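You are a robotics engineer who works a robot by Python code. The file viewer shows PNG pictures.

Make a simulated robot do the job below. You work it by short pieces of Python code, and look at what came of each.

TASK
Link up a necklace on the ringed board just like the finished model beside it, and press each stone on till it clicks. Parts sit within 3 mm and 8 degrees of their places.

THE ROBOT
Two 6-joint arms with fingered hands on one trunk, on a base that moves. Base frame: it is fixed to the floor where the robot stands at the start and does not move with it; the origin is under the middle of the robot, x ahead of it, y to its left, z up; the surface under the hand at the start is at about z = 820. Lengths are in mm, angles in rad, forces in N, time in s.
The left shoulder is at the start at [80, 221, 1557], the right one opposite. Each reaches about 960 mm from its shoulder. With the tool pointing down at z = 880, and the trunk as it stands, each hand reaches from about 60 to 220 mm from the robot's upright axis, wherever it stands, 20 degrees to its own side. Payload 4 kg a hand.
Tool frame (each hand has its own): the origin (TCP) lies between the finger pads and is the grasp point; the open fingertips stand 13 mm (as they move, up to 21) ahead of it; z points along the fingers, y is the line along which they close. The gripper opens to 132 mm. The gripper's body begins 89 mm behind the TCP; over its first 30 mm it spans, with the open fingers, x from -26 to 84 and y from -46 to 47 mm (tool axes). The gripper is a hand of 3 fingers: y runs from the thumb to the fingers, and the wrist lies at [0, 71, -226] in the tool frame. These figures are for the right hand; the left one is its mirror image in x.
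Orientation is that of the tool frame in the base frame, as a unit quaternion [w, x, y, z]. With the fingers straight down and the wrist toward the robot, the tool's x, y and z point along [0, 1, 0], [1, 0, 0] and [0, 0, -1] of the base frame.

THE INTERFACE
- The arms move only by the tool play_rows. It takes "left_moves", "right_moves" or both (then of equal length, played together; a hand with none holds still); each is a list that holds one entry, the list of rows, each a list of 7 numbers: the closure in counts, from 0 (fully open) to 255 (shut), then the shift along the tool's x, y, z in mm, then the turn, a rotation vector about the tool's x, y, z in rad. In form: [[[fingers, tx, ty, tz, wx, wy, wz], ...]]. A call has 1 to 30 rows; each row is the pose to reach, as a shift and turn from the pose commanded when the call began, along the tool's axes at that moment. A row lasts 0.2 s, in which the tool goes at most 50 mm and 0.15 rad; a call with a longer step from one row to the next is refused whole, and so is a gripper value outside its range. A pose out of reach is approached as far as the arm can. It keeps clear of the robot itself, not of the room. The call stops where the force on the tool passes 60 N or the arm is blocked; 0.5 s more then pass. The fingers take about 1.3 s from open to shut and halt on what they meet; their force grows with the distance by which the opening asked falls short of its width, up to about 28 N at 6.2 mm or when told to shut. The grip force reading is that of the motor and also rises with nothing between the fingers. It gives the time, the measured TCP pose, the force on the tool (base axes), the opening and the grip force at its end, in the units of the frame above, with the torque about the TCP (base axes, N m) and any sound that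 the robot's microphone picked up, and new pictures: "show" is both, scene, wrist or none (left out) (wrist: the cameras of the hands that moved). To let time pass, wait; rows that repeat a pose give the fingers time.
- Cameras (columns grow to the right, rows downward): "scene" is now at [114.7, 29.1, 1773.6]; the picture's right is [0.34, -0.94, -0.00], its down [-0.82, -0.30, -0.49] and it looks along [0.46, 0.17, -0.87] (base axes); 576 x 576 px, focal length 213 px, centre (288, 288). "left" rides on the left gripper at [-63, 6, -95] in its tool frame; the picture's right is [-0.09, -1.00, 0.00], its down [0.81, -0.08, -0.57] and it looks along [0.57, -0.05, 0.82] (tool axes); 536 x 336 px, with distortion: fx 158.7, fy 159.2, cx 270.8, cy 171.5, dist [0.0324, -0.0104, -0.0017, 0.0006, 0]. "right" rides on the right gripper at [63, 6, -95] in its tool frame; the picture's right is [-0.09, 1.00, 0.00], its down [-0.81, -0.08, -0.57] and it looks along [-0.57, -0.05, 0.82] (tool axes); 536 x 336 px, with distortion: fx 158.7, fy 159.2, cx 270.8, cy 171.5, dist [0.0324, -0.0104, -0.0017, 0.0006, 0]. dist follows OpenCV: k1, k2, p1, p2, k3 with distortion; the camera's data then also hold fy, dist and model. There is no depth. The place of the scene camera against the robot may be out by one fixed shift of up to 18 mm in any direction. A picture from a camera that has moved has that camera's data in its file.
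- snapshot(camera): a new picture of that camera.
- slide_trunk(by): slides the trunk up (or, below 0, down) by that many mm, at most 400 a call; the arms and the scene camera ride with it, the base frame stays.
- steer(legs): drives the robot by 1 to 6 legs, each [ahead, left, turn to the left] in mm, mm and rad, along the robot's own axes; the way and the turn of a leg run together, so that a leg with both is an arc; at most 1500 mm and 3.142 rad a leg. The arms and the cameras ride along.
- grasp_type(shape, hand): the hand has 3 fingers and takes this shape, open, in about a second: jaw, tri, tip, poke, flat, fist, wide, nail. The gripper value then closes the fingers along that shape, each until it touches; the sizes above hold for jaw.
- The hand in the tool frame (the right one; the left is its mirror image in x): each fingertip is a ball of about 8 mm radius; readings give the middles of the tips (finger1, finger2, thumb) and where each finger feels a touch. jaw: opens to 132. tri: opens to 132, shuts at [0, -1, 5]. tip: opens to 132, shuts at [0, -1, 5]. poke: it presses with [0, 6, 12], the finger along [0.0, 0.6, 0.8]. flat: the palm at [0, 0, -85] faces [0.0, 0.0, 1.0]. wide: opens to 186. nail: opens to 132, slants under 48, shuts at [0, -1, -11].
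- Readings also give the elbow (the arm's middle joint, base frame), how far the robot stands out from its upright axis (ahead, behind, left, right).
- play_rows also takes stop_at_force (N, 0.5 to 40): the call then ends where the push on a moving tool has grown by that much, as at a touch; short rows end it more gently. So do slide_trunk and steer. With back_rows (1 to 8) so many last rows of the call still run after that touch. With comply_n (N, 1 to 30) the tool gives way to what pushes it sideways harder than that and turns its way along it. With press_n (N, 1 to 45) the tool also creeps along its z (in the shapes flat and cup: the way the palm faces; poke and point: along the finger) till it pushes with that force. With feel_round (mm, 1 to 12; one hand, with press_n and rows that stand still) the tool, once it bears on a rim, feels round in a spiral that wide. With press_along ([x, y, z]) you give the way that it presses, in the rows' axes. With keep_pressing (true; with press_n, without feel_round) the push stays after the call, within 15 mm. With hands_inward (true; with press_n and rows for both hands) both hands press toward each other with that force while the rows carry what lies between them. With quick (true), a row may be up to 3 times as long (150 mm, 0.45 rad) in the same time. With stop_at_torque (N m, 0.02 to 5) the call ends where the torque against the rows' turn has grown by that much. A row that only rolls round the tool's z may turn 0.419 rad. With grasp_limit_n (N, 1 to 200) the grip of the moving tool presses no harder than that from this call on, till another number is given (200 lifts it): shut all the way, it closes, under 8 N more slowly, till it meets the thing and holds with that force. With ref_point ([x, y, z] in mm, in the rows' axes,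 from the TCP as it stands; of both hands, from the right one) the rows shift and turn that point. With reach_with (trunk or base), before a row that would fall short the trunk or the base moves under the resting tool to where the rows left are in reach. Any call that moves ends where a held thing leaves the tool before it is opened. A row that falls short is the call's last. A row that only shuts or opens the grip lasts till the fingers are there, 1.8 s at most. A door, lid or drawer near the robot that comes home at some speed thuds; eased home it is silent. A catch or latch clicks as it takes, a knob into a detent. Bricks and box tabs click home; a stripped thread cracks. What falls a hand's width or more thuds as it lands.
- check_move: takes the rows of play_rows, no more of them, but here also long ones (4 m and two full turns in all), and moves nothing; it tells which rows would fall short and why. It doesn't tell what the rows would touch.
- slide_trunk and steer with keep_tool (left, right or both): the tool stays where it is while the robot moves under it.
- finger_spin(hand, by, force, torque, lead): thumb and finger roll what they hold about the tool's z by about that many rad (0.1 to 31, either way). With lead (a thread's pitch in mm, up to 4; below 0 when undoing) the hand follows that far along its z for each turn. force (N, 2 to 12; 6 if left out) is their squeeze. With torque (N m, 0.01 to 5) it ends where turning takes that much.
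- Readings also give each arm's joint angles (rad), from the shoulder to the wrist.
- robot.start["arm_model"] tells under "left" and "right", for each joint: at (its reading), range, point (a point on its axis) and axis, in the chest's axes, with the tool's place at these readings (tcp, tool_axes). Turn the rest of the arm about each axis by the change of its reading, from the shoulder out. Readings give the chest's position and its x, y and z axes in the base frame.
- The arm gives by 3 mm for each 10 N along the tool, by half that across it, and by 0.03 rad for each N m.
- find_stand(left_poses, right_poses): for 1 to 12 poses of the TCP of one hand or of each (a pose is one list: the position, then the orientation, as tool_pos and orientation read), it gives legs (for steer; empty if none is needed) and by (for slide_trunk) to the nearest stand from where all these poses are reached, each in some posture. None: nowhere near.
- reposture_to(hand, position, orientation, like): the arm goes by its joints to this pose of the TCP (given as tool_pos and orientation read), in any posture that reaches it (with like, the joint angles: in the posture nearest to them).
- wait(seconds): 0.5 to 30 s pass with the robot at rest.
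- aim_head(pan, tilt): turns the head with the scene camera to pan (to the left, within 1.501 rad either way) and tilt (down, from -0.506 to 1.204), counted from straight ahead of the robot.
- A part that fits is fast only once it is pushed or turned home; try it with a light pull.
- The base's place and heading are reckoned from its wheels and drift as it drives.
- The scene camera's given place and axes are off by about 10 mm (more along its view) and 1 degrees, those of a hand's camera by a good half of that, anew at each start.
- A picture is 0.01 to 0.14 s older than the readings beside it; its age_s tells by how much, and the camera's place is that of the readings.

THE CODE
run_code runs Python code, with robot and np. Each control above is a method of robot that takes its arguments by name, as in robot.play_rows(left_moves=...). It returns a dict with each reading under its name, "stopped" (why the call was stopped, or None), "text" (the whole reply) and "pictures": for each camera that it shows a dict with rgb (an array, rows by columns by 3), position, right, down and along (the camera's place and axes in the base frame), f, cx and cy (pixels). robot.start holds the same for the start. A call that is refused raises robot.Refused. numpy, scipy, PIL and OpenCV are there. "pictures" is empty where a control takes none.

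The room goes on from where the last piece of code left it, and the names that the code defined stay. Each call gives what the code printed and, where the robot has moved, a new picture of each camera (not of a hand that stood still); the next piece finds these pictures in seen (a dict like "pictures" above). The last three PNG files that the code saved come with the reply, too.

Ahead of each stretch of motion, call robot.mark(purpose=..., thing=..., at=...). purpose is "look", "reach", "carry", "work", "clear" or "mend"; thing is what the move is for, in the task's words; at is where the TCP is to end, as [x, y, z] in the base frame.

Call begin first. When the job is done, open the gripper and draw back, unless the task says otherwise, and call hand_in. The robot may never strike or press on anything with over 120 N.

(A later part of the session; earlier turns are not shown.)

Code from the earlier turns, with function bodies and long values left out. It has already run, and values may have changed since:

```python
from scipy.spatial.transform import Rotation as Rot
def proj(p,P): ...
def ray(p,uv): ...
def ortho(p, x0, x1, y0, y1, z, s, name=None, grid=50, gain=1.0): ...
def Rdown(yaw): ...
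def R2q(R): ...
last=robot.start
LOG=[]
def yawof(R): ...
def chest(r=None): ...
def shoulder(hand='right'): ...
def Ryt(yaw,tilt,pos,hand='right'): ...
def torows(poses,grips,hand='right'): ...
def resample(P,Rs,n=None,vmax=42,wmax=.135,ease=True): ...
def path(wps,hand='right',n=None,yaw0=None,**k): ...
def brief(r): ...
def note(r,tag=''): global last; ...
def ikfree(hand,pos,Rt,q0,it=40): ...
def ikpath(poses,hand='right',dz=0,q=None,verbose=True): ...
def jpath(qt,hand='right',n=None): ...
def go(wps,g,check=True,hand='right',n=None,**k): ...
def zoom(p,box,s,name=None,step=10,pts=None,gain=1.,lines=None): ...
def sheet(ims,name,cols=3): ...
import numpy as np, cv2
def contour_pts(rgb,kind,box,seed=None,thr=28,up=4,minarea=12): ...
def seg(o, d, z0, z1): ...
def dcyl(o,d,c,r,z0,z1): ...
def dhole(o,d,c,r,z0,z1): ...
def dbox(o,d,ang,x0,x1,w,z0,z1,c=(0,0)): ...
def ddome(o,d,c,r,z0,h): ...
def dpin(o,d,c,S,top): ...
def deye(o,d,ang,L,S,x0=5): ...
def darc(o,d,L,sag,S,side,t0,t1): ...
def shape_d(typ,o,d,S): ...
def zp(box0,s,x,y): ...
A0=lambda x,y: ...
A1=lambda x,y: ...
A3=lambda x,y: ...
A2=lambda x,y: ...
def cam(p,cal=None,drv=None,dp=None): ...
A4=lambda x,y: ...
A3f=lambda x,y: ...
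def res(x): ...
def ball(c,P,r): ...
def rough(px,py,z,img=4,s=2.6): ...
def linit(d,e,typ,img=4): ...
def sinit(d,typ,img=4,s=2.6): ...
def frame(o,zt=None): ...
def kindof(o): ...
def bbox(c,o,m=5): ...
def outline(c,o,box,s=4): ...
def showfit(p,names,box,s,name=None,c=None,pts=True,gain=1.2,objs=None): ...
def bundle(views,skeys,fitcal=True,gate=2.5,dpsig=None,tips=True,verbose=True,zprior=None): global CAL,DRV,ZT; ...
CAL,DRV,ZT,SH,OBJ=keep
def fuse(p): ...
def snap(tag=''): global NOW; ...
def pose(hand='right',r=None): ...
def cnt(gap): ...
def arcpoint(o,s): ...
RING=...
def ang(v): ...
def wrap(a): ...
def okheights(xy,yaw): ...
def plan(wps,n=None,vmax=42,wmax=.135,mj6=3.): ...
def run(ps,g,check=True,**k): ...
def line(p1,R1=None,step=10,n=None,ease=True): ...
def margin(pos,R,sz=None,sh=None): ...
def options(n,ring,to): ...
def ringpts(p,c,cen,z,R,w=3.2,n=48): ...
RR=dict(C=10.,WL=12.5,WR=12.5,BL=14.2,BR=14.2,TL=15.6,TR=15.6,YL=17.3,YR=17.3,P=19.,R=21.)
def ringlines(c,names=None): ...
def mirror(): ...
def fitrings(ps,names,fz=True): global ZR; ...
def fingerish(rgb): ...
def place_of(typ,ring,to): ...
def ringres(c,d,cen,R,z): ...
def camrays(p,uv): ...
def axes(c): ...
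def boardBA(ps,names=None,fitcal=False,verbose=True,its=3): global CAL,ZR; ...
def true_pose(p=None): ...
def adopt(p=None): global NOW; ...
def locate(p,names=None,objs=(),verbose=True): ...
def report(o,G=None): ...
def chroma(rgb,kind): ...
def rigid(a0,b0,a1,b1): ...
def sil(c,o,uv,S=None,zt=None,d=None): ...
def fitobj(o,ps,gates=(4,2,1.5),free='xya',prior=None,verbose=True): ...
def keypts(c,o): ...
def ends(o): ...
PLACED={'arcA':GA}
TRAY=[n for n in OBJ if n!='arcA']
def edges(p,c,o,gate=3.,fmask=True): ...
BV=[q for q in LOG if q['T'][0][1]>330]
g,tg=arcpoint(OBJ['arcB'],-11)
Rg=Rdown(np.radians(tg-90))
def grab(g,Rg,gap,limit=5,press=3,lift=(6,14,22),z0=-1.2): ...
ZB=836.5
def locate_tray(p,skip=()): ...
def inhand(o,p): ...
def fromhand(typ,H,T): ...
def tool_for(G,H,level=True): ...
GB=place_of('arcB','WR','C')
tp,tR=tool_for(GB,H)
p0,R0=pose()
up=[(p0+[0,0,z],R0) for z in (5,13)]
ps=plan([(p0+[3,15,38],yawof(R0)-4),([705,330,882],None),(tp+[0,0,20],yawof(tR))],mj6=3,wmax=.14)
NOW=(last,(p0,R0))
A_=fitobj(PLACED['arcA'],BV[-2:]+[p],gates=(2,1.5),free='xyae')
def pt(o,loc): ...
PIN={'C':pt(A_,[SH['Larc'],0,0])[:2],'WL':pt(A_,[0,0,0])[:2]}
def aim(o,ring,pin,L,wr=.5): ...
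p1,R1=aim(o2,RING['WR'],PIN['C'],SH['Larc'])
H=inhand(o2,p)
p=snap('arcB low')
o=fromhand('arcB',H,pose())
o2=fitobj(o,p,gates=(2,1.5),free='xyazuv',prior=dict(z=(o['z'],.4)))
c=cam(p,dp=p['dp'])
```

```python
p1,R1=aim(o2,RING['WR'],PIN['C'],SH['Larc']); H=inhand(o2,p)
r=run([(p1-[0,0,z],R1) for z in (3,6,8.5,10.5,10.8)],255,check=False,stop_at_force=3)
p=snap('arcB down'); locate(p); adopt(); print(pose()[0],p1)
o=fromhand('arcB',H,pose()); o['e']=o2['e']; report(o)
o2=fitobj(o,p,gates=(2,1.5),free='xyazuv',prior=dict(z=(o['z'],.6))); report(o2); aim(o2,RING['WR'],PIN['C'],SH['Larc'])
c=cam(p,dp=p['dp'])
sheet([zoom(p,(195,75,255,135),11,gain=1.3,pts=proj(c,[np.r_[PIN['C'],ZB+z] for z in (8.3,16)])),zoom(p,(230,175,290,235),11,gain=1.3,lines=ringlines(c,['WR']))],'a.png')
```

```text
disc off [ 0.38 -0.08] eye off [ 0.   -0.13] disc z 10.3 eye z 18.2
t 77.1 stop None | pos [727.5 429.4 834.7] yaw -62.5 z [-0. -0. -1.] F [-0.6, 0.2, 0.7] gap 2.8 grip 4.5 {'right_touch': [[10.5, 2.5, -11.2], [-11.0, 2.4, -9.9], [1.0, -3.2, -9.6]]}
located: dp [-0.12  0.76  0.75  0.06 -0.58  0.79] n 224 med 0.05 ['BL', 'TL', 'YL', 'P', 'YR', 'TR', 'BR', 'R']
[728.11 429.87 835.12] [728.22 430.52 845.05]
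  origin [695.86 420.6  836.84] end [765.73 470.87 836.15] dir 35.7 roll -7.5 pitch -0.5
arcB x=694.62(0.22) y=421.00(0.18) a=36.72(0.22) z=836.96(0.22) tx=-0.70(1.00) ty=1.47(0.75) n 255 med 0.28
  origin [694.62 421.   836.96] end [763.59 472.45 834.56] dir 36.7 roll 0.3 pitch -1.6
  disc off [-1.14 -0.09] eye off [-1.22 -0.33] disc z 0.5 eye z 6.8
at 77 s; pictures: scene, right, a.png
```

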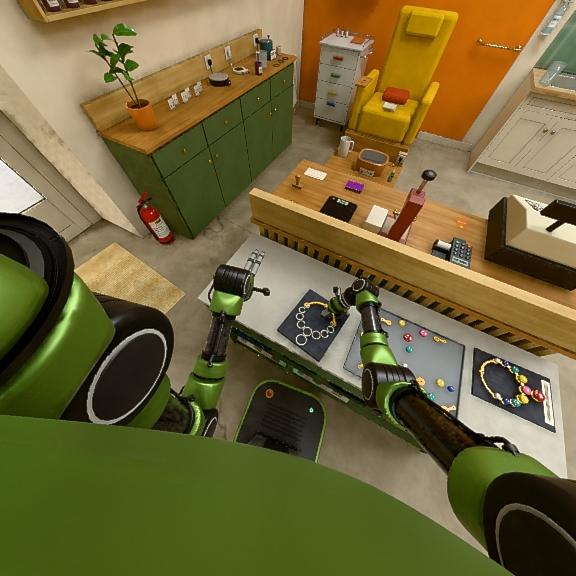

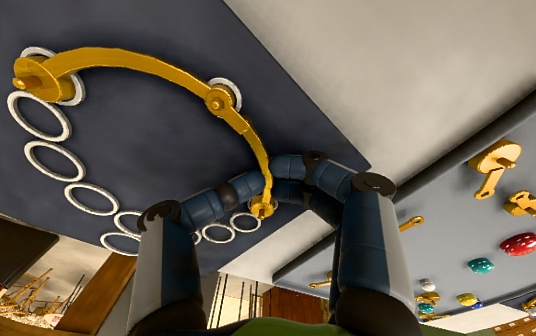

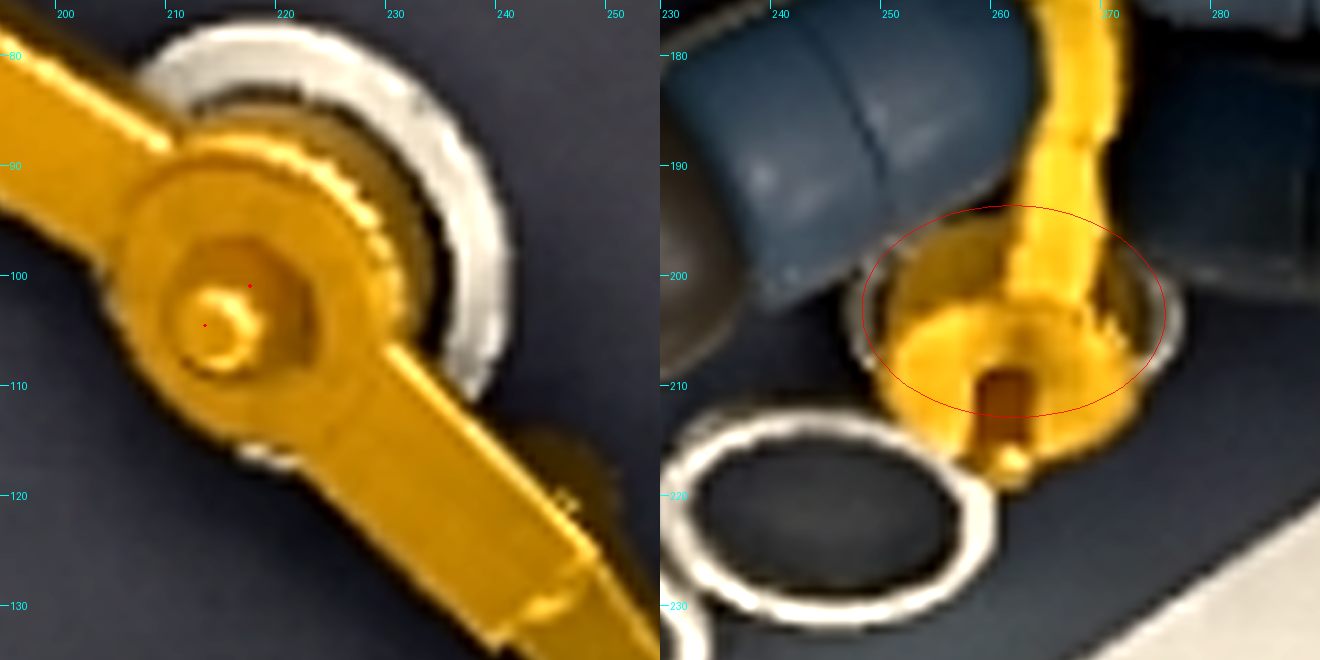

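```python
def letgo(gap,up=24,thing=''):
    p0,R0=pose()
    robot.mark(purpose='clear',thing=thing,at=list(p0+[0,0,up]))
    return run([(p0-[0,0,.5],R0),(p0+[0,0,up*.3],R0),(p0+[0,0,up],R0)],cnt(gap),check=False)
r=letgo(24,thing='second arc link')
p=snap('arcB released'); locate(p); adopt()
B_=fitobj(dict(GB,e=.2),p,gates=(2,1.5),free='xyae'); report(B_); PLACED['arcB']=B_; print(RING['WR'],PIN['C'])
showfit(p,[B_,PLACED['arcA']],(40,30,300,230),5,'a.png',pts=False)
vs=[LOG[i] for i in (0,1,3,5)]
sheet([ortho(cam(q,dp=q.get('dp')),745,830,-70,60,ZT+5,5.5,grid=10) for q in vs],'b.png',cols=2)
```

```text
t 79.0 stop None | pos [726.6 429.9 856.3] yaw -62.5 z [-0. -0. -1.] F [0.7, -0.6, -0.9] gap 24.1 grip 0.0 {}
located: dp [-0.34  0.77  0.81 -0.56 -0.23  0.33] n 219 med 0.06 ['BL', 'TL', 'YL', 'P', 'YR', 'TR', 'BR', 'R']
arcB x=694.89(0.18) y=421.50(0.10) a=36.39(0.16) e=0.14(0.06) n 269 med 0.23
  origin [694.89 421.5  836.5 ] end [764.18 472.56 836.5 ] dir 36.4 roll 0.0 pitch 0.0
[695.8  421.11] [765.05 472.9 ]
at 79 s; pictures: scene, right, a.png, b.png
```

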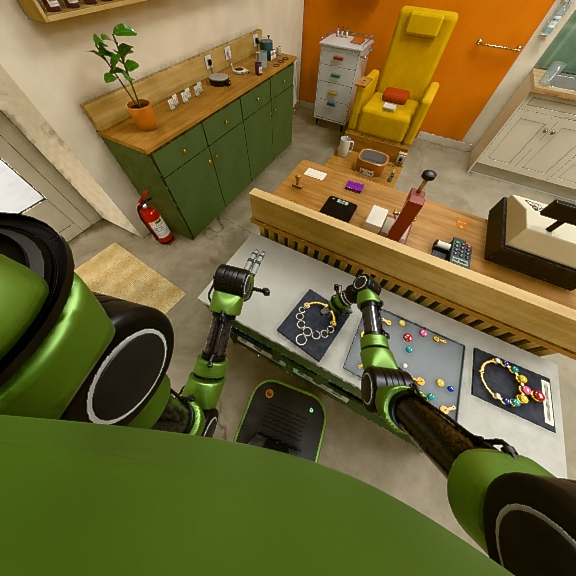

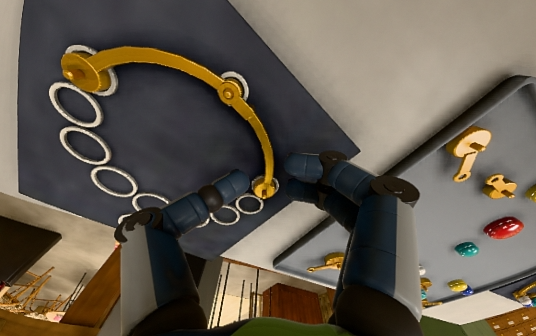

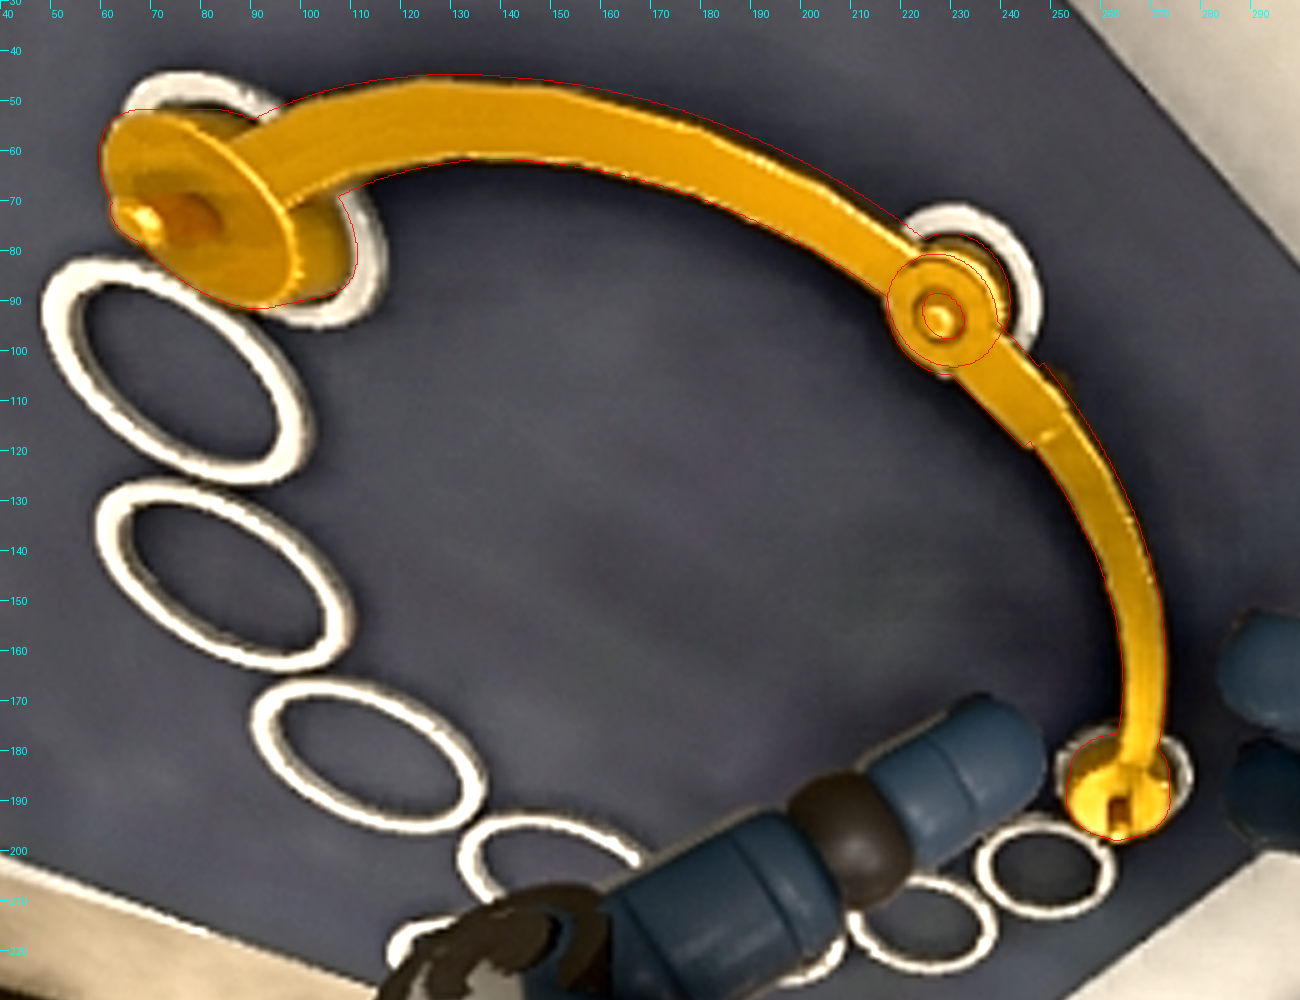

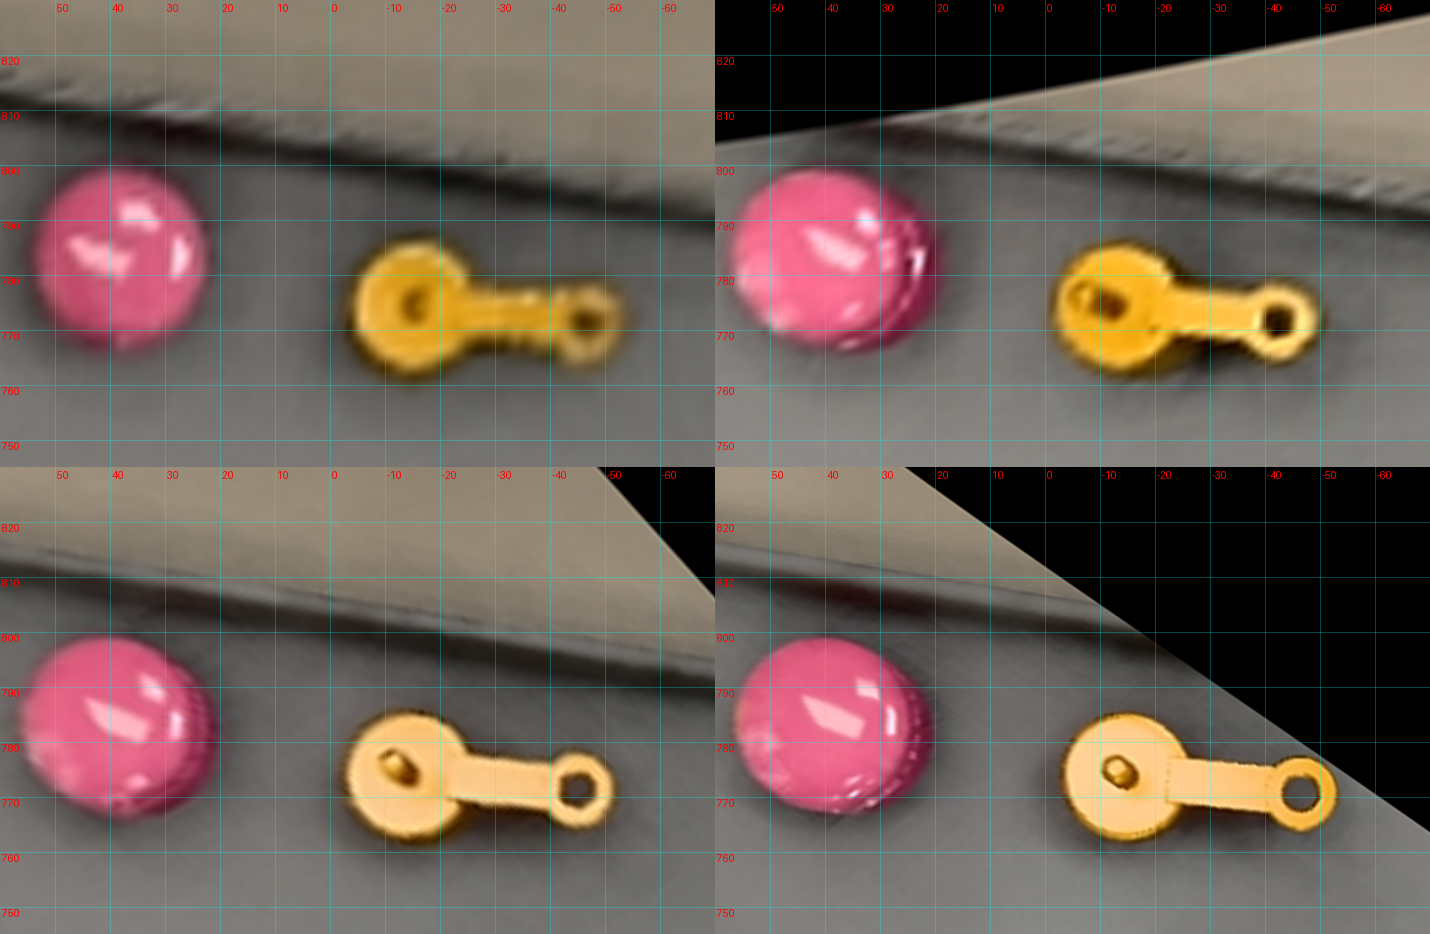

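```python
idx={q['tag']:i for i,q in enumerate(LOG)}
C_=lambda i:cam(LOG[i],dp=LOG[i].get('dp'))
vs=[10,idx['arcB hover'],idx['arcB over board'],idx['arcB released']]
sheet([ortho(C_(i),760,870,230,340,ZT+9,5.5,grid=10,gain=1.3) for i in vs],'a.png',cols=2)
sheet([ortho(C_(i),445,565,-110,190,ZT+9,3.6,grid=20,gain=1.1) for i in (0,1,idx['arcB hover'])],'b.png',cols=1)
sheet([ortho(C_(i),500,780,230,360,ZT+9,3.6,grid=20,gain=1.2) for i in (10,idx['arcB hover'],idx['arcB over board'])],'c.png',cols=3)
for n in TRAY: o=OBJ[n]; print(n,round(o['x'],1),round(o['y'],1),round(np.degrees(o['a']),1),end='; ')
```

```text
L3 773.4 -15.1 -96.4; L2 780.5 187.7 78.9; L1 801.9 274.4 -137.4; L4 575.6 46.0 87.9; L6 527.6 131.8 65.2; pend 586.3 250.8 137.1; pink 782.6 38.3 0.0; red 741.0 101.1 -0.0; yel1 798.8 131.2 0.0; teal2 534.9 4.2 0.0; blue2 489.5 9.3 0.0; white1 617.8 104.9 0.0; white2 516.1 54.7 0.0; yel2 595.8 -27.6 -0.0; blue1 586.8 -67.3 -0.0; L5 502.4 -39.5 -59.4; teal1 689.4 94.2 0.0; cen 689.6 281.2 -87.5;
at 79 s; pictures: a.png, b.png, c.png
```

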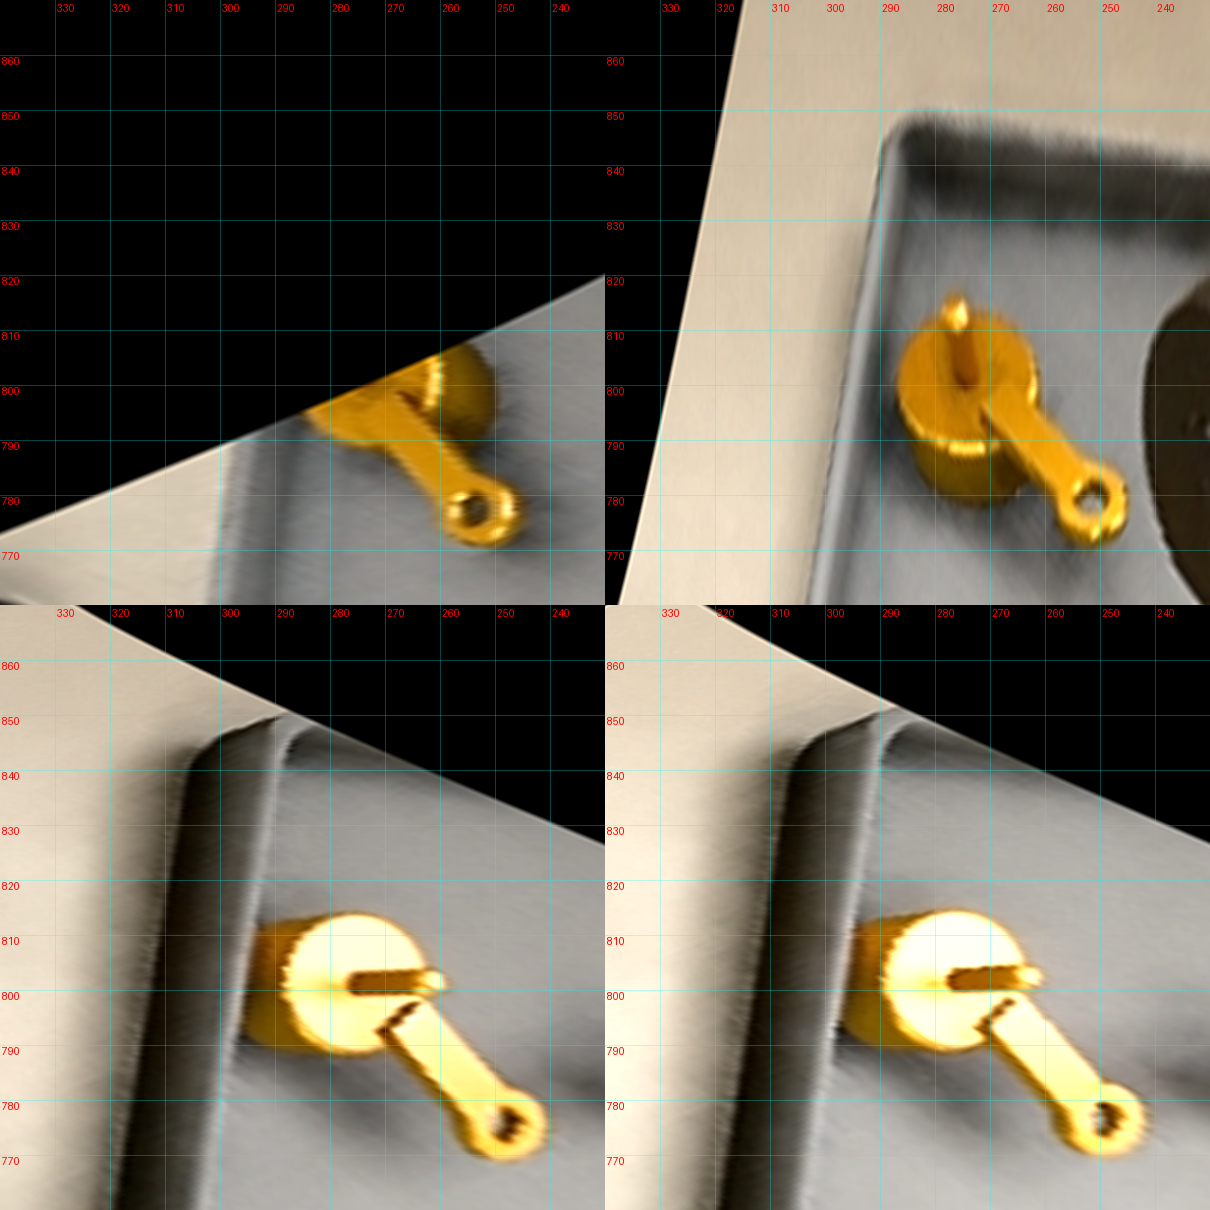

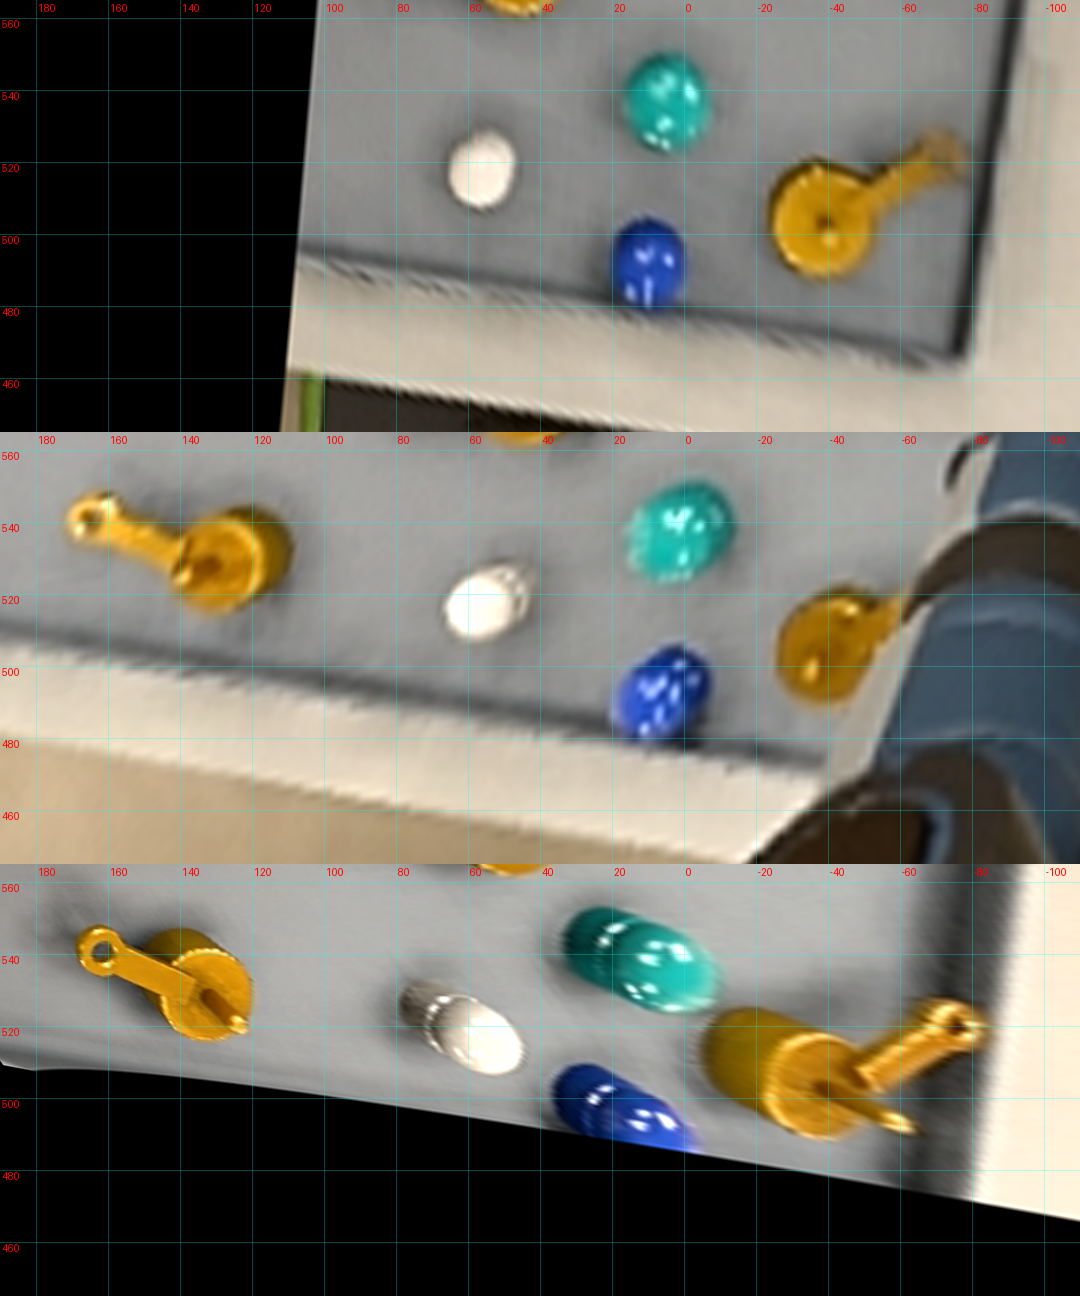

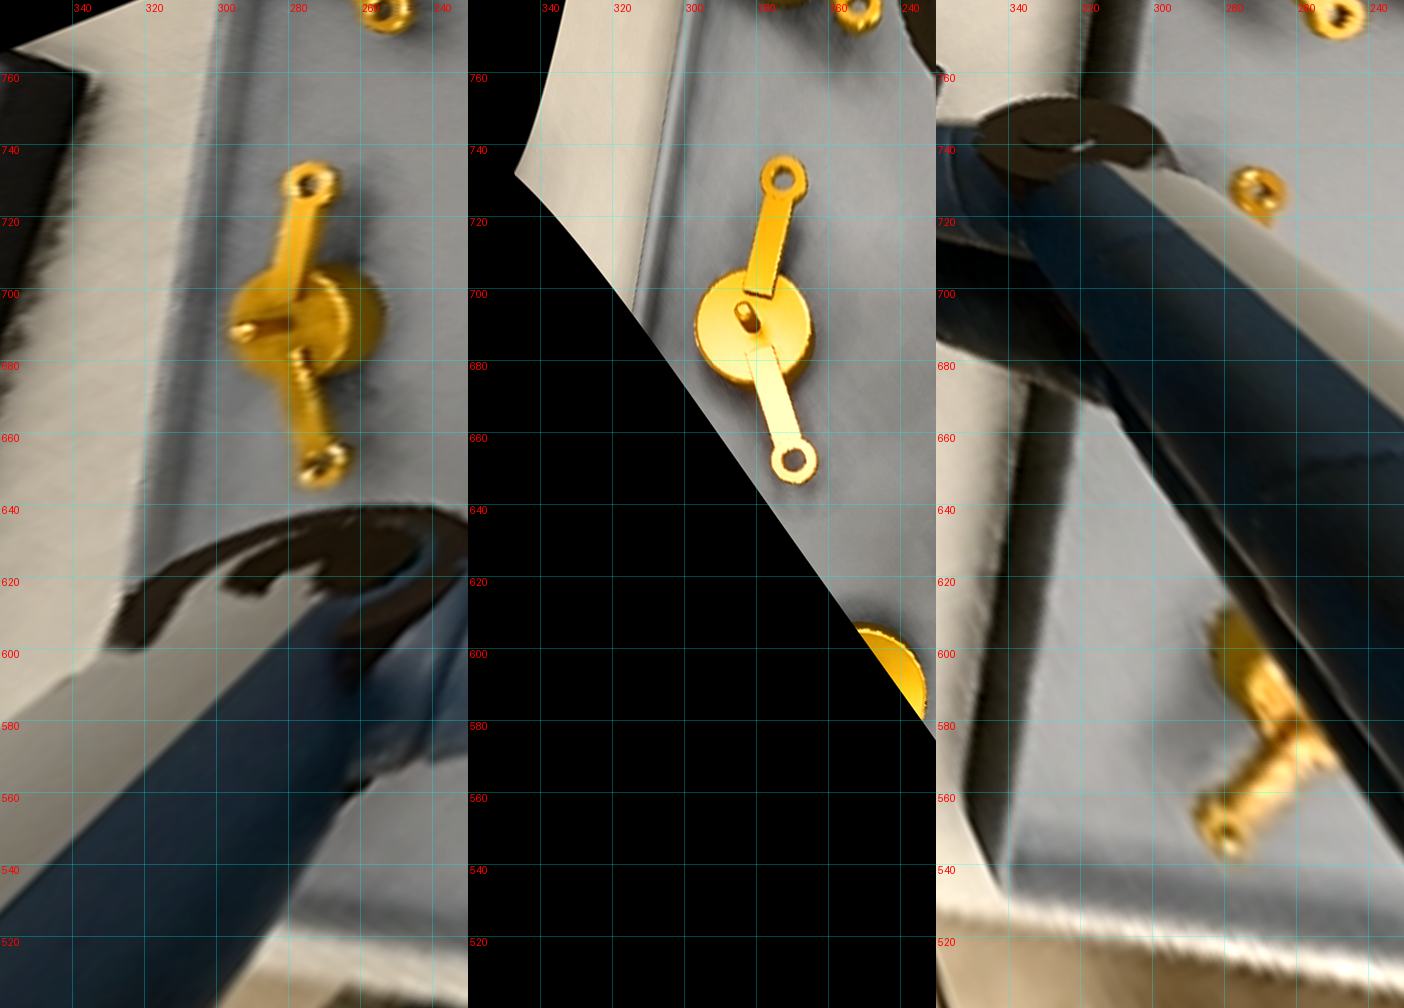

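```python
o=OBJ['L2']; PH=25
yw=np.degrees(o['a'])+90+PH; Rg=Rdown(np.radians(yw)); g=np.array([o['x'],o['y'],ZT+13])-Rg@[0,1.7,0]
robot.mark(purpose='reach',thing='small link for the right blue stone',at=list(g))
p0,R0=pose()
r=run(plan([(p0+[8,-25,24],yawof(R0)-12),(g+[-5,10,62],yw+8)]),cnt(24))
r=note(robot.grasp_type(shape='jaw',hand='right'))
ps=plan([(g+[0,0,22],yw)],n=5)
r=run(ps,[cnt(x) for x in (90,55,32,32,32)]); print(r['right_fingertips'])
p=snap('L2 hover'); locate_tray(p); adopt()
OBJ['L2']=fitobj(OBJ['L2'],p)
showfit(p,['L2'],(120,60,420,336),4.4,'a.png',pts=False,gain=1.4)
```

```text
ik err max 0.2 qmin [-0.2   0.13  0.    1.2   0.44 -1.64  1.33] qmax [ 0.22  0.27  0.    1.48  0.7  -1.06  2.41] end [ 0.22  0.14  0.    1.47  0.44 -1.06  2.41]
t 82.3 stop None | pos [779.4 195.4 901. ] yaw -158.1 z [-0.01  0.   -1.  ] F [-0.4, -0.4, 0.3] gap 23.8 grip 0.1 {}
t 83.2 stop None | pos [779.1 195.8 900.8] yaw -158.2 z [-0.01  0.   -1.  ] F [0.3, 0.0, 1.3] gap 128.2 grip 0.1 {}
ik err max 0.2 qmin [ 0.22  0.15  0.    1.33  0.39 -1.04  2.42] qmax [ 0.22  0.16  0.    1.44  0.44 -0.89  2.5 ] end [ 0.22  0.16  0.    1.33  0.39 -0.89  2.5 ]
t 84.9 stop None | pos [780.2 187.9 860.3] yaw -166.0 z [-0.  0. -1.] F [0.1, 0.2, -0.3] gap 40.3 grip 4.1 {}
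[[11.7, 28.0, 5.3], [-12.4, 29.1, 5.1], [0.5, -27.0, 2.9]]
located: dp [ 0.63 -0.24  0.02  0.04  0.73  1.27] n 466 med 0.09 []
l_blue x=780.50(0.11) y=187.50(0.10) a=78.96(0.36) n 131 med 0.15
at 85 s; pictures: scene, right, a.png
```

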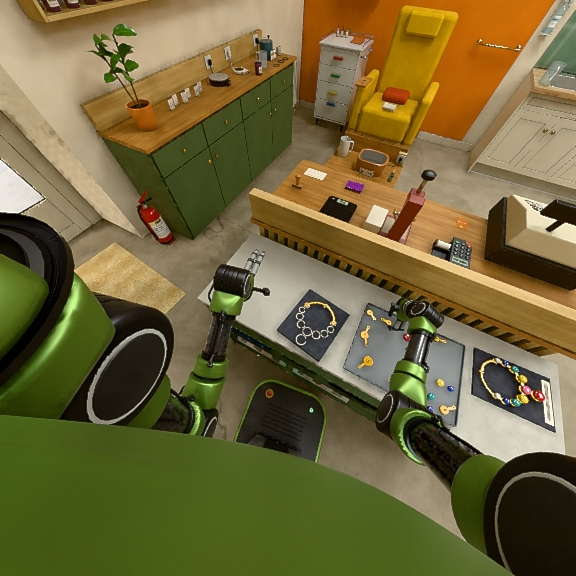

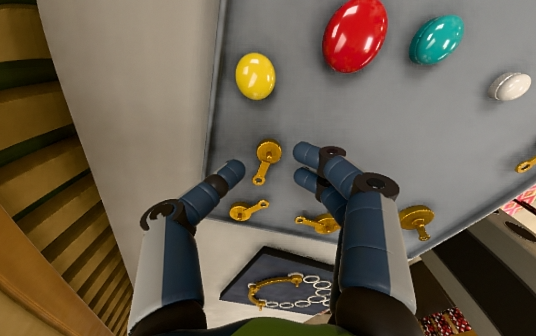

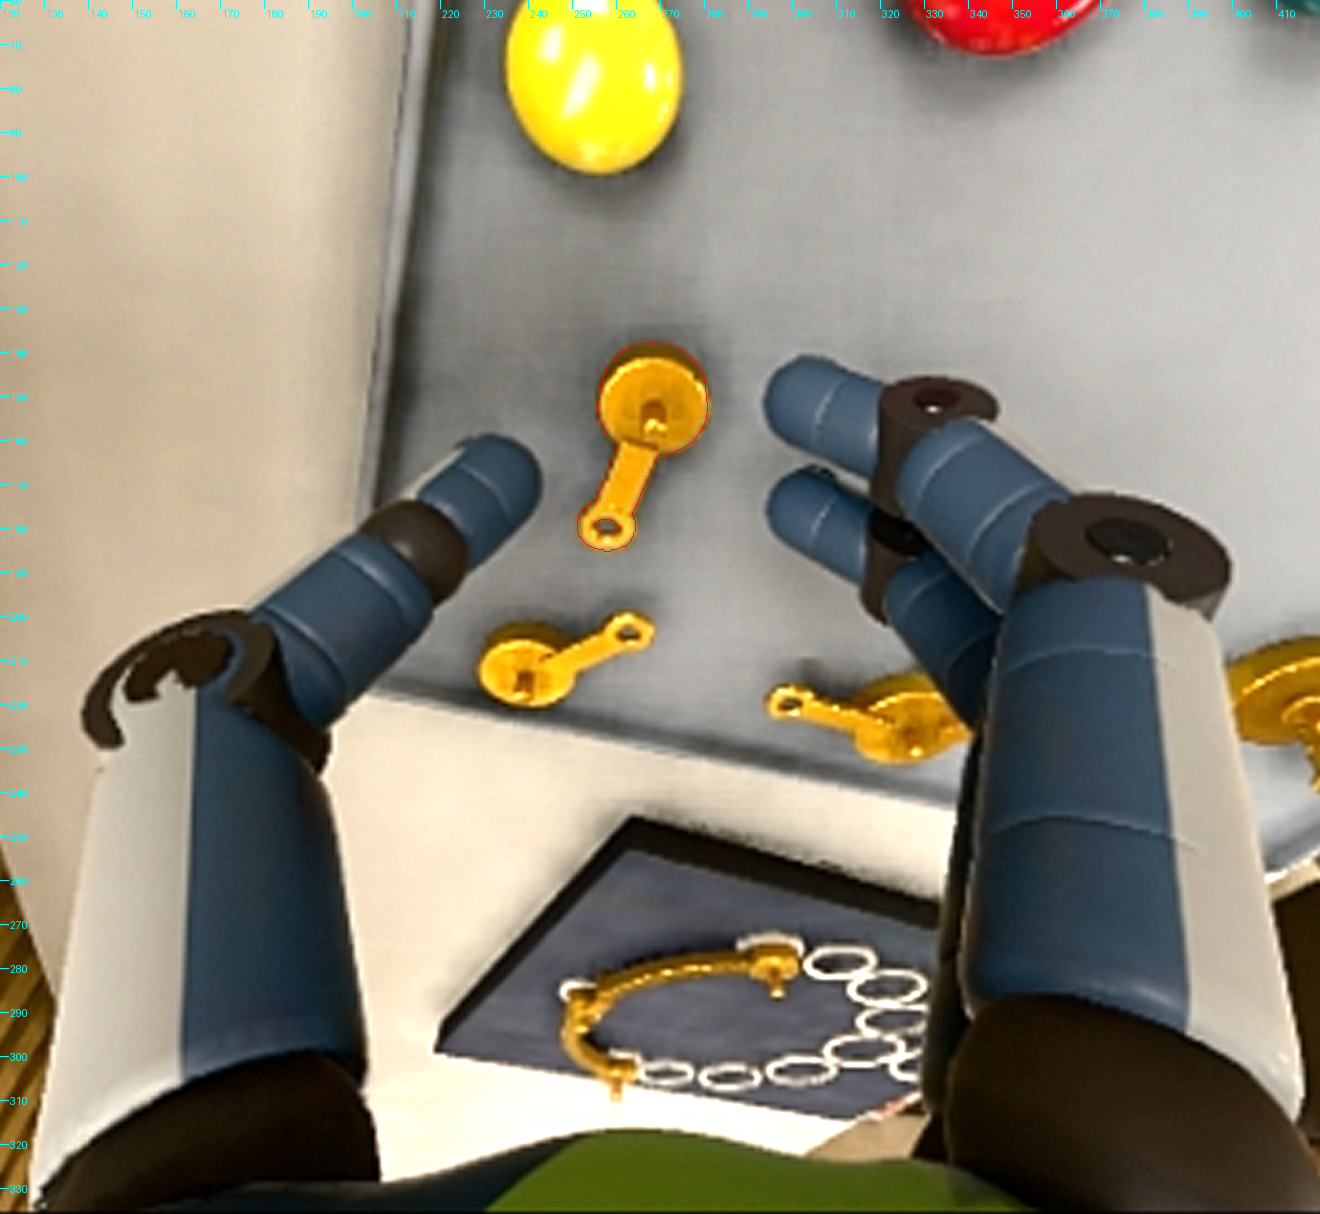

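```python
def ontoolx(p,uv,x):
    c=cam(p,dp=p.get('dp')); tp,tR=true_pose(p); o=tR.T@(c['position']-tp); d=tR.T@ray(c,uv)[0]; return o+d*(x-o[0])/d[0]
z44=lambda x,y:(120+x/4.4,60+y/4.4)
print('jaw f1 tip',ontoolx(p,z44(812,402),12),'dip',ontoolx(p,z44(935,402),21),'pip',ontoolx(p,z44(1130,540),23))
print('jaw thumb tip',ontoolx(p,z44(497,480),0),'ip',ontoolx(p,z44(413,555),0),'mcp',ontoolx(p,z44(180,670),11))
q=LOG[5]; z5=lambda x,y:(170+x/5,30+y/5)
print('nail f1 tip',ontoolx(q,z5(618,672),12),'dip',ontoolx(q,z5(798,628),21))
print('nail thumb tip',ontoolx(q,z5(358,755),0),'ip',ontoolx(q,z5(218,838),0))
zoom(seen['right'],(120,60,420,336),4.4,'a.png',gain=1.4)
```

```text
jaw f1 tip [12.   28.57  2.81] dip [ 21.    41.37 -15.93] pip [ 23.    48.98 -48.38]
jaw thumb tip [  0.   -27.29   4.03] ip [  0.   -36.92 -15.69] mcp [ 11.   -51.15 -46.79]
nail f1 tip [ 12.    18.66 -13.38] dip [ 21.    38.3  -20.52]
nail thumb tip [  0.   -18.02 -11.95] ip [  0.   -33.76 -27.1 ]
at 85 s; pictures: a.png
```

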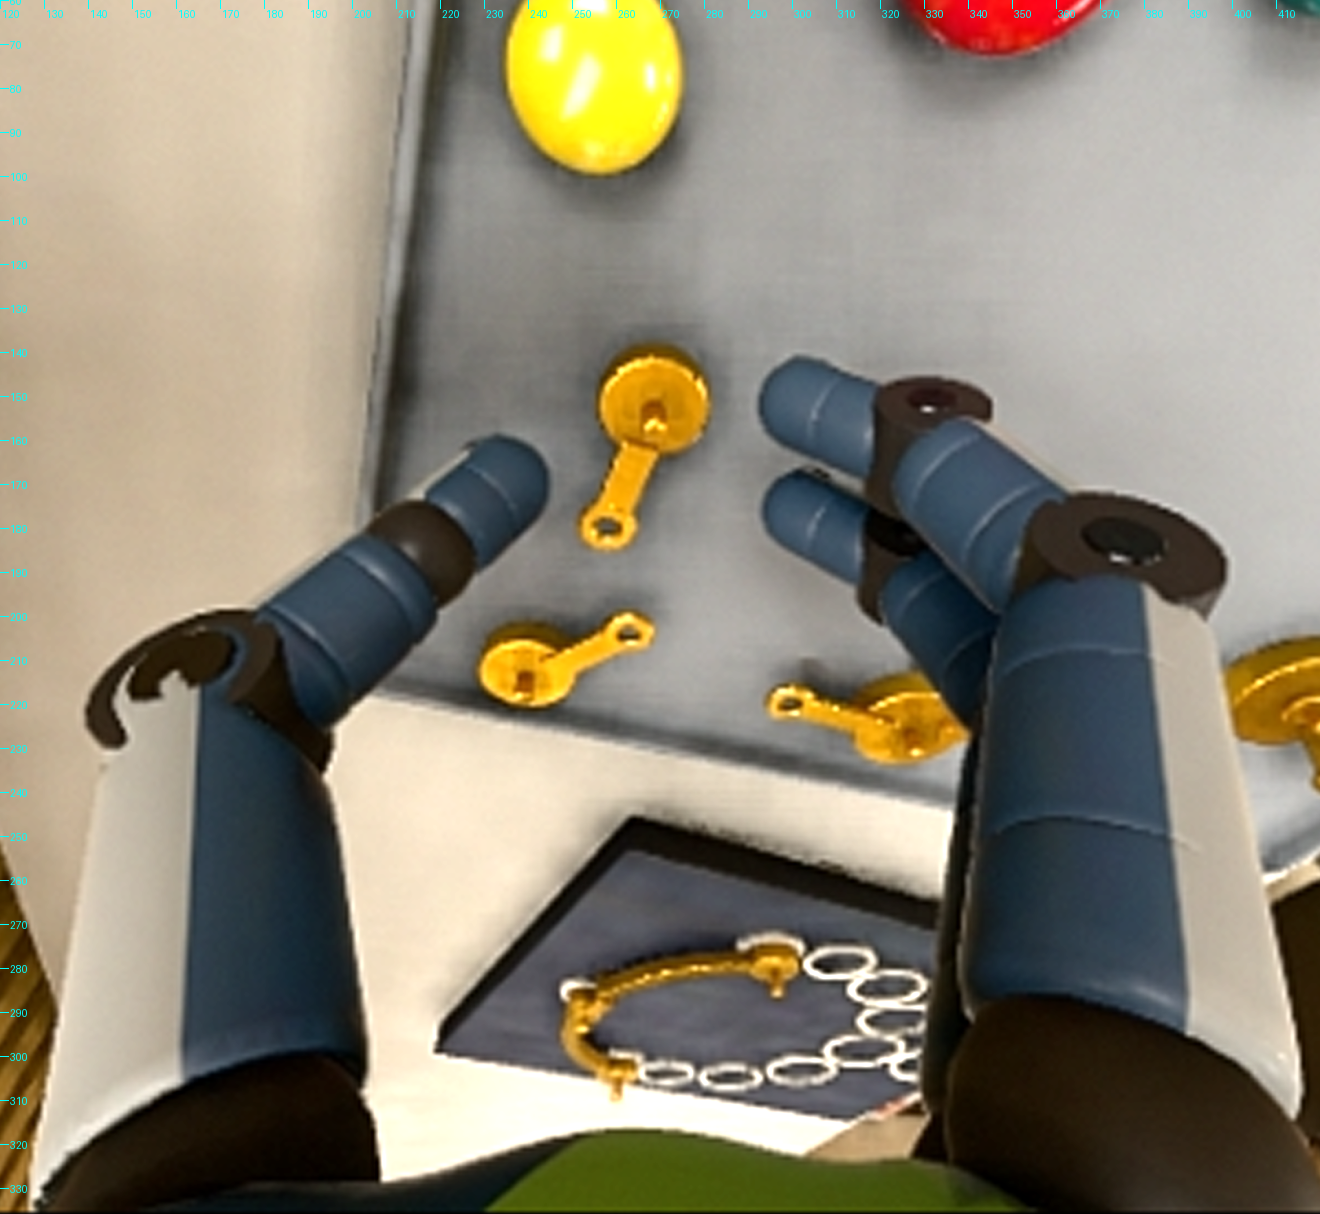

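```python
ZG=13.
def grab(n,yw,gap,dy=1.7,limit=5,press=3,dx=0.):
    o=OBJ[n]; Rg=Rdown(np.radians(yw)); g=np.array([o['x'],o['y'],ZT+ZG+.3])-Rg@[dx,dy,0]
    ps=line(g,Rg,step=10)
    r=run(ps,cnt(gap),check=False)
    r=run([pose()]*3,[cnt(gap)]*2+[255],check=False,press_n=press,grasp_limit_n=limit)
    p=snap(n+' shut'); print(r['right_fingertips'])
    locate_tray(p,[n]); adopt(); print(pose()[0])
    o=fitobj(OBJ[n],p,free='xya' if o['typ'][0]!='s' else 'xy'); H=inhand(o,p); print('in hand',H[0],'arm %.1f'%ang(H[1][:2,0]))
    return p,o,H
p,o,H=grab('L2',yw,32)
showfit(p,[o],(220,120,330,230),9,'a.png',pts=True,gain=1.3)
```

```text
t 86.3 stop None | pos [782.9 189.9 838.7] yaw -166.0 z [-0.  0. -1.] F [-0.6, 0.6, 1.6] gap 32.8 grip 0.0 {'right_touch': [[11.9, 24.3, 13.8], [-10.0, 23.2, 14.4], None]}
t 87.6 stop None | pos [782.9 190.3 838.8] yaw -166.0 z [-0.  0. -1.] F [-0.3, 0.7, 1.9] gap 17.0 grip 0.0 {'right_touch': [[10.3, 14.0, 11.4], [-6.6, 9.5, 6.2], [0.3, -13.4, 9.7]]}
[[11.9, 16.6, 5.3], [-11.9, 14.8, 4.5], [-0.2, -17.3, 4.7]]
located: dp [-0.1  -1.47  0.29  1.14  0.57  1.08] n 407 med 0.11 []
[783.34 188.8  839.12]
l_blue x=781.62(0.13) y=188.27(0.11) a=80.69(0.38) n 109 med 0.20
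in hand [ 0.11  1.8  13.61] arm -156.8
at 88 s; pictures: scene, right, a.png
```

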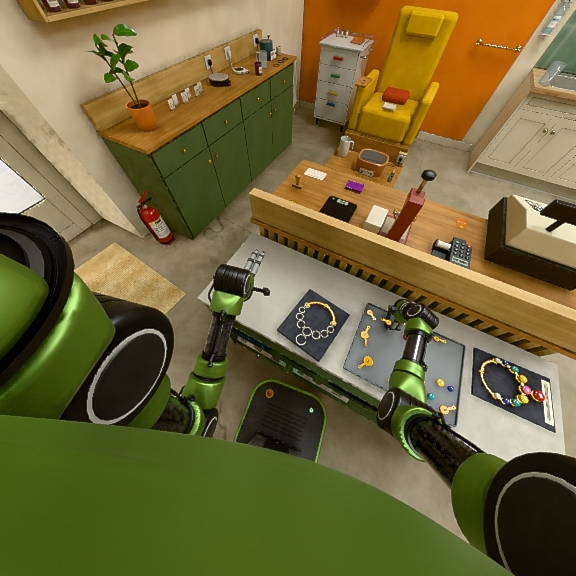

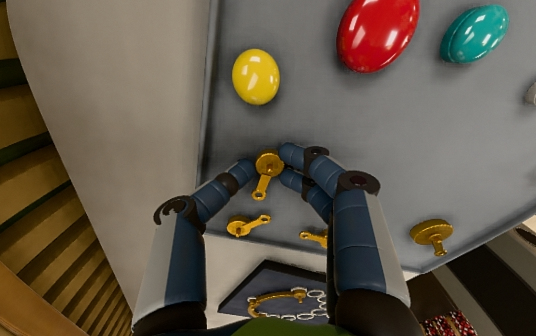

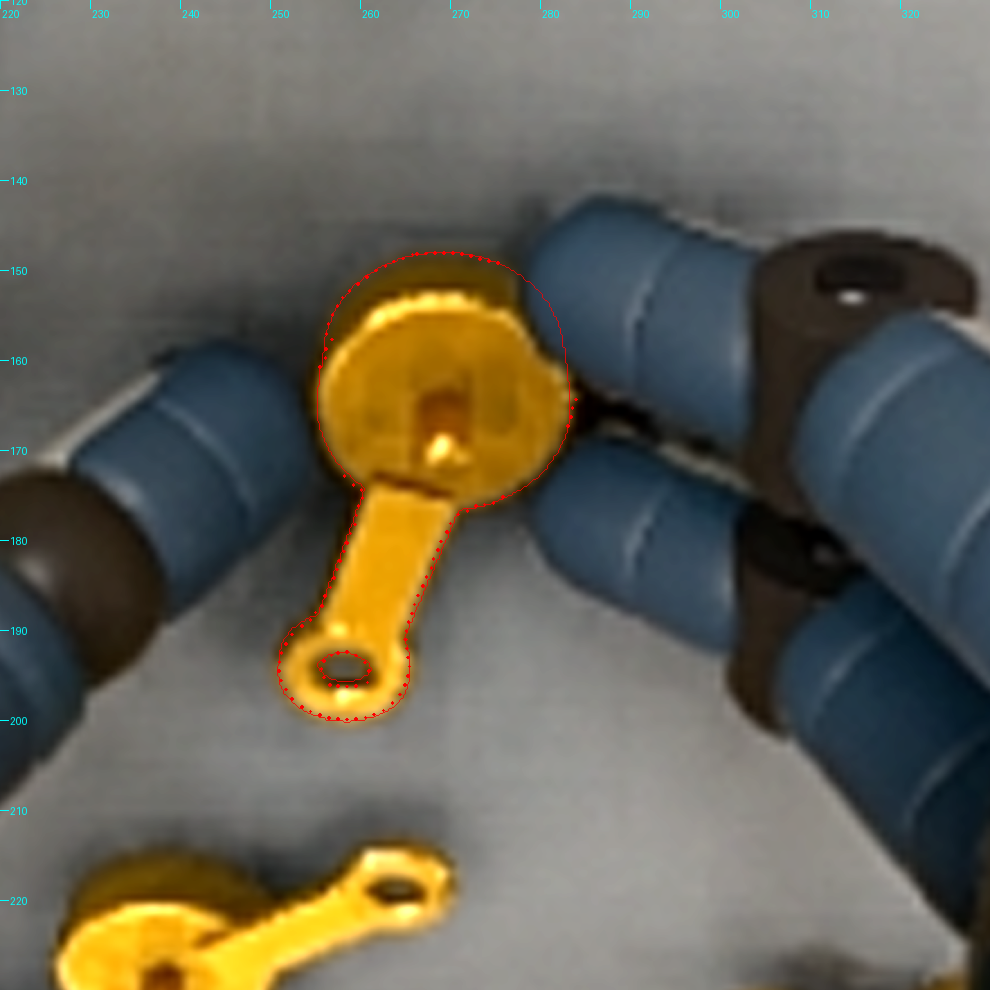

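```python
PIN['WR']=pt(PLACED['arcB'],[0,0,0])[:2]
def lifted_plan(wps,ups=(5,13),**k):
    global NOW
    p0,R0=pose(); up=[(p0+[0,0,z],R0) for z in ups]
    NOW=(last,up[-1])
    try: ps=plan(wps,**k)
    finally: NOW=(last,(p0,R0))
    return up+ps
def carry(tp,tR,thing,hov=11.5,zc=892,top=30):
    robot.mark(purpose='carry',thing=thing,at=list(tp))
    p0,R0=pose(); v=tp-p0; v[2]=0; d=np.linalg.norm(v); v/=d; y0,y1=yawof(R0),yawof(tR)
    a=p0+v*14+[0,0,34]; m_=(p0+tp)/2; m_[2]=zc; b=tp-v*5+[0,0,top]
    ps=lifted_plan([(a,y0),(m_,None),(b,y1),(tp+[0,0,hov],y1)],mj6=2.5,wmax=.143)
    return run(ps,255)
def measure(typ,H,tag,tilt=True,zs=.4,objs=()):
    p=snap(tag); locate(p,objs=objs); adopt()
    o=fromhand(typ,H,pose()); o['e']=.15
    pr=dict(z=(o['z'],zs),u=(o['tx'],.04),v=(o['ty'],.04))
    o=fitobj(o,p,gates=(2.5,1.5),free='xyazuv',prior=pr); report(o); H2=inhand(o,p); print('  in hand',H2[0],'arm %.1f'%ang(H2[1][:2,0]))
    return p,o,H2
def aim(o,ring,pin,L,w=.3,eye=None):
    d=pt(o,[0,0,1.5]); e=pt(o,[L,0,9.5] if eye is None else eye); Q,t=rigid(d,e,ring,pin)
    d2=(Q@d+t)[:2]; t=t+np.r_[(ring-d2)*(1-2*w),0]
    print('  disc off',(d[:2]-ring),'eye off',(e[:2]-pin),'disc z %.1f eye z %.1f'%(pt(o,[0,0,0])[2]-ZB,pt(o,[L,0,8.7])[2]-ZB),'misfit %.2f'%(np.linalg.norm(ring-pin)-np.linalg.norm((d-e)[:2])))
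    p0,R0=pose(); return Q@p0+t,Q@R0
def showplace(p,o,ring,pins,name='a.png',box=(215,105,325,225)):
    c=cam(p,dp=p['dp'])
    sheet([zoom(p,box,6.3,gain=1.4),zoom(p,box,6.3,gain=1.4,lines=ringlines(c,[ring])+outline(c,o,box),pts=proj(c,[np.r_[PIN[k],ZB+z] for k in pins for z in (8.3,16)]))],name)
TRAY.remove('L2')
G=place_of('l_blue','BR','WR'); tp,tR=tool_for(G,H); print(tp,yawof(tR),margin(tp,tR))
r=carry(tp,tR,'small link for the right blue stone')
p,o,H=measure('l_blue',H,'L2 over'); aim(o,RING['BR'],PIN['WR'],SH['Lblue']); showplace(p,o,'BR',['WR'])
```

```text
[665.98 425.22 850.11] 102.32068187894257 (np.float64(17.6), np.float64(100.6), 110)
lean up to 21, at the end 0
ik err max 0.1 qmin [-0.57  0.05  0.    1.26 -0.67 -1.96 -1.3 ] qmax [ 0.21  0.23  0.    1.57  0.7  -0.84  2.55] end [-0.57  0.12  0.    1.38 -0.66 -1.73 -1.27]
t 92.1 stop None | pos [724.  308.8 891.4] yaw -35.6 z [ 0.29  0.02 -0.95] F [0.1, -0.1, 0.0] gap 0.0 grip 4.5 {}
t 96.4 stop None | pos [665.2 427.7 862.2] yaw 102.1 z [-0. -0. -1.] F [0.9, -0.5, -0.8] gap 0.0 grip 5.3 {}
located: dp [-0.03 -0.82  0.16  0.13  0.86 -0.99] n 263 med 0.07 ['BL', 'TL', 'YL', 'P', 'YR', 'TR', 'BR', 'R']
l_blue x=666.09(1.05) y=431.70(1.11) a=-19.60(2.48) z=848.31(0.40) tx=0.14(2.28) ty=-0.71(1.88) n 34 med 0.37
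  origin [666.09 431.7  848.31] end [695.51 421.23 848.65] dir -19.6 roll 0.4 pitch 0.6
  in hand [-1.95  4.67 13.6 ] arm -148.3
  disc off [0.58 4.75] eye off [ 0.5  -0.29] disc z 11.8 eye z 20.8 misfit -1.23
at 96 s; pictures: scene, right, a.png
```

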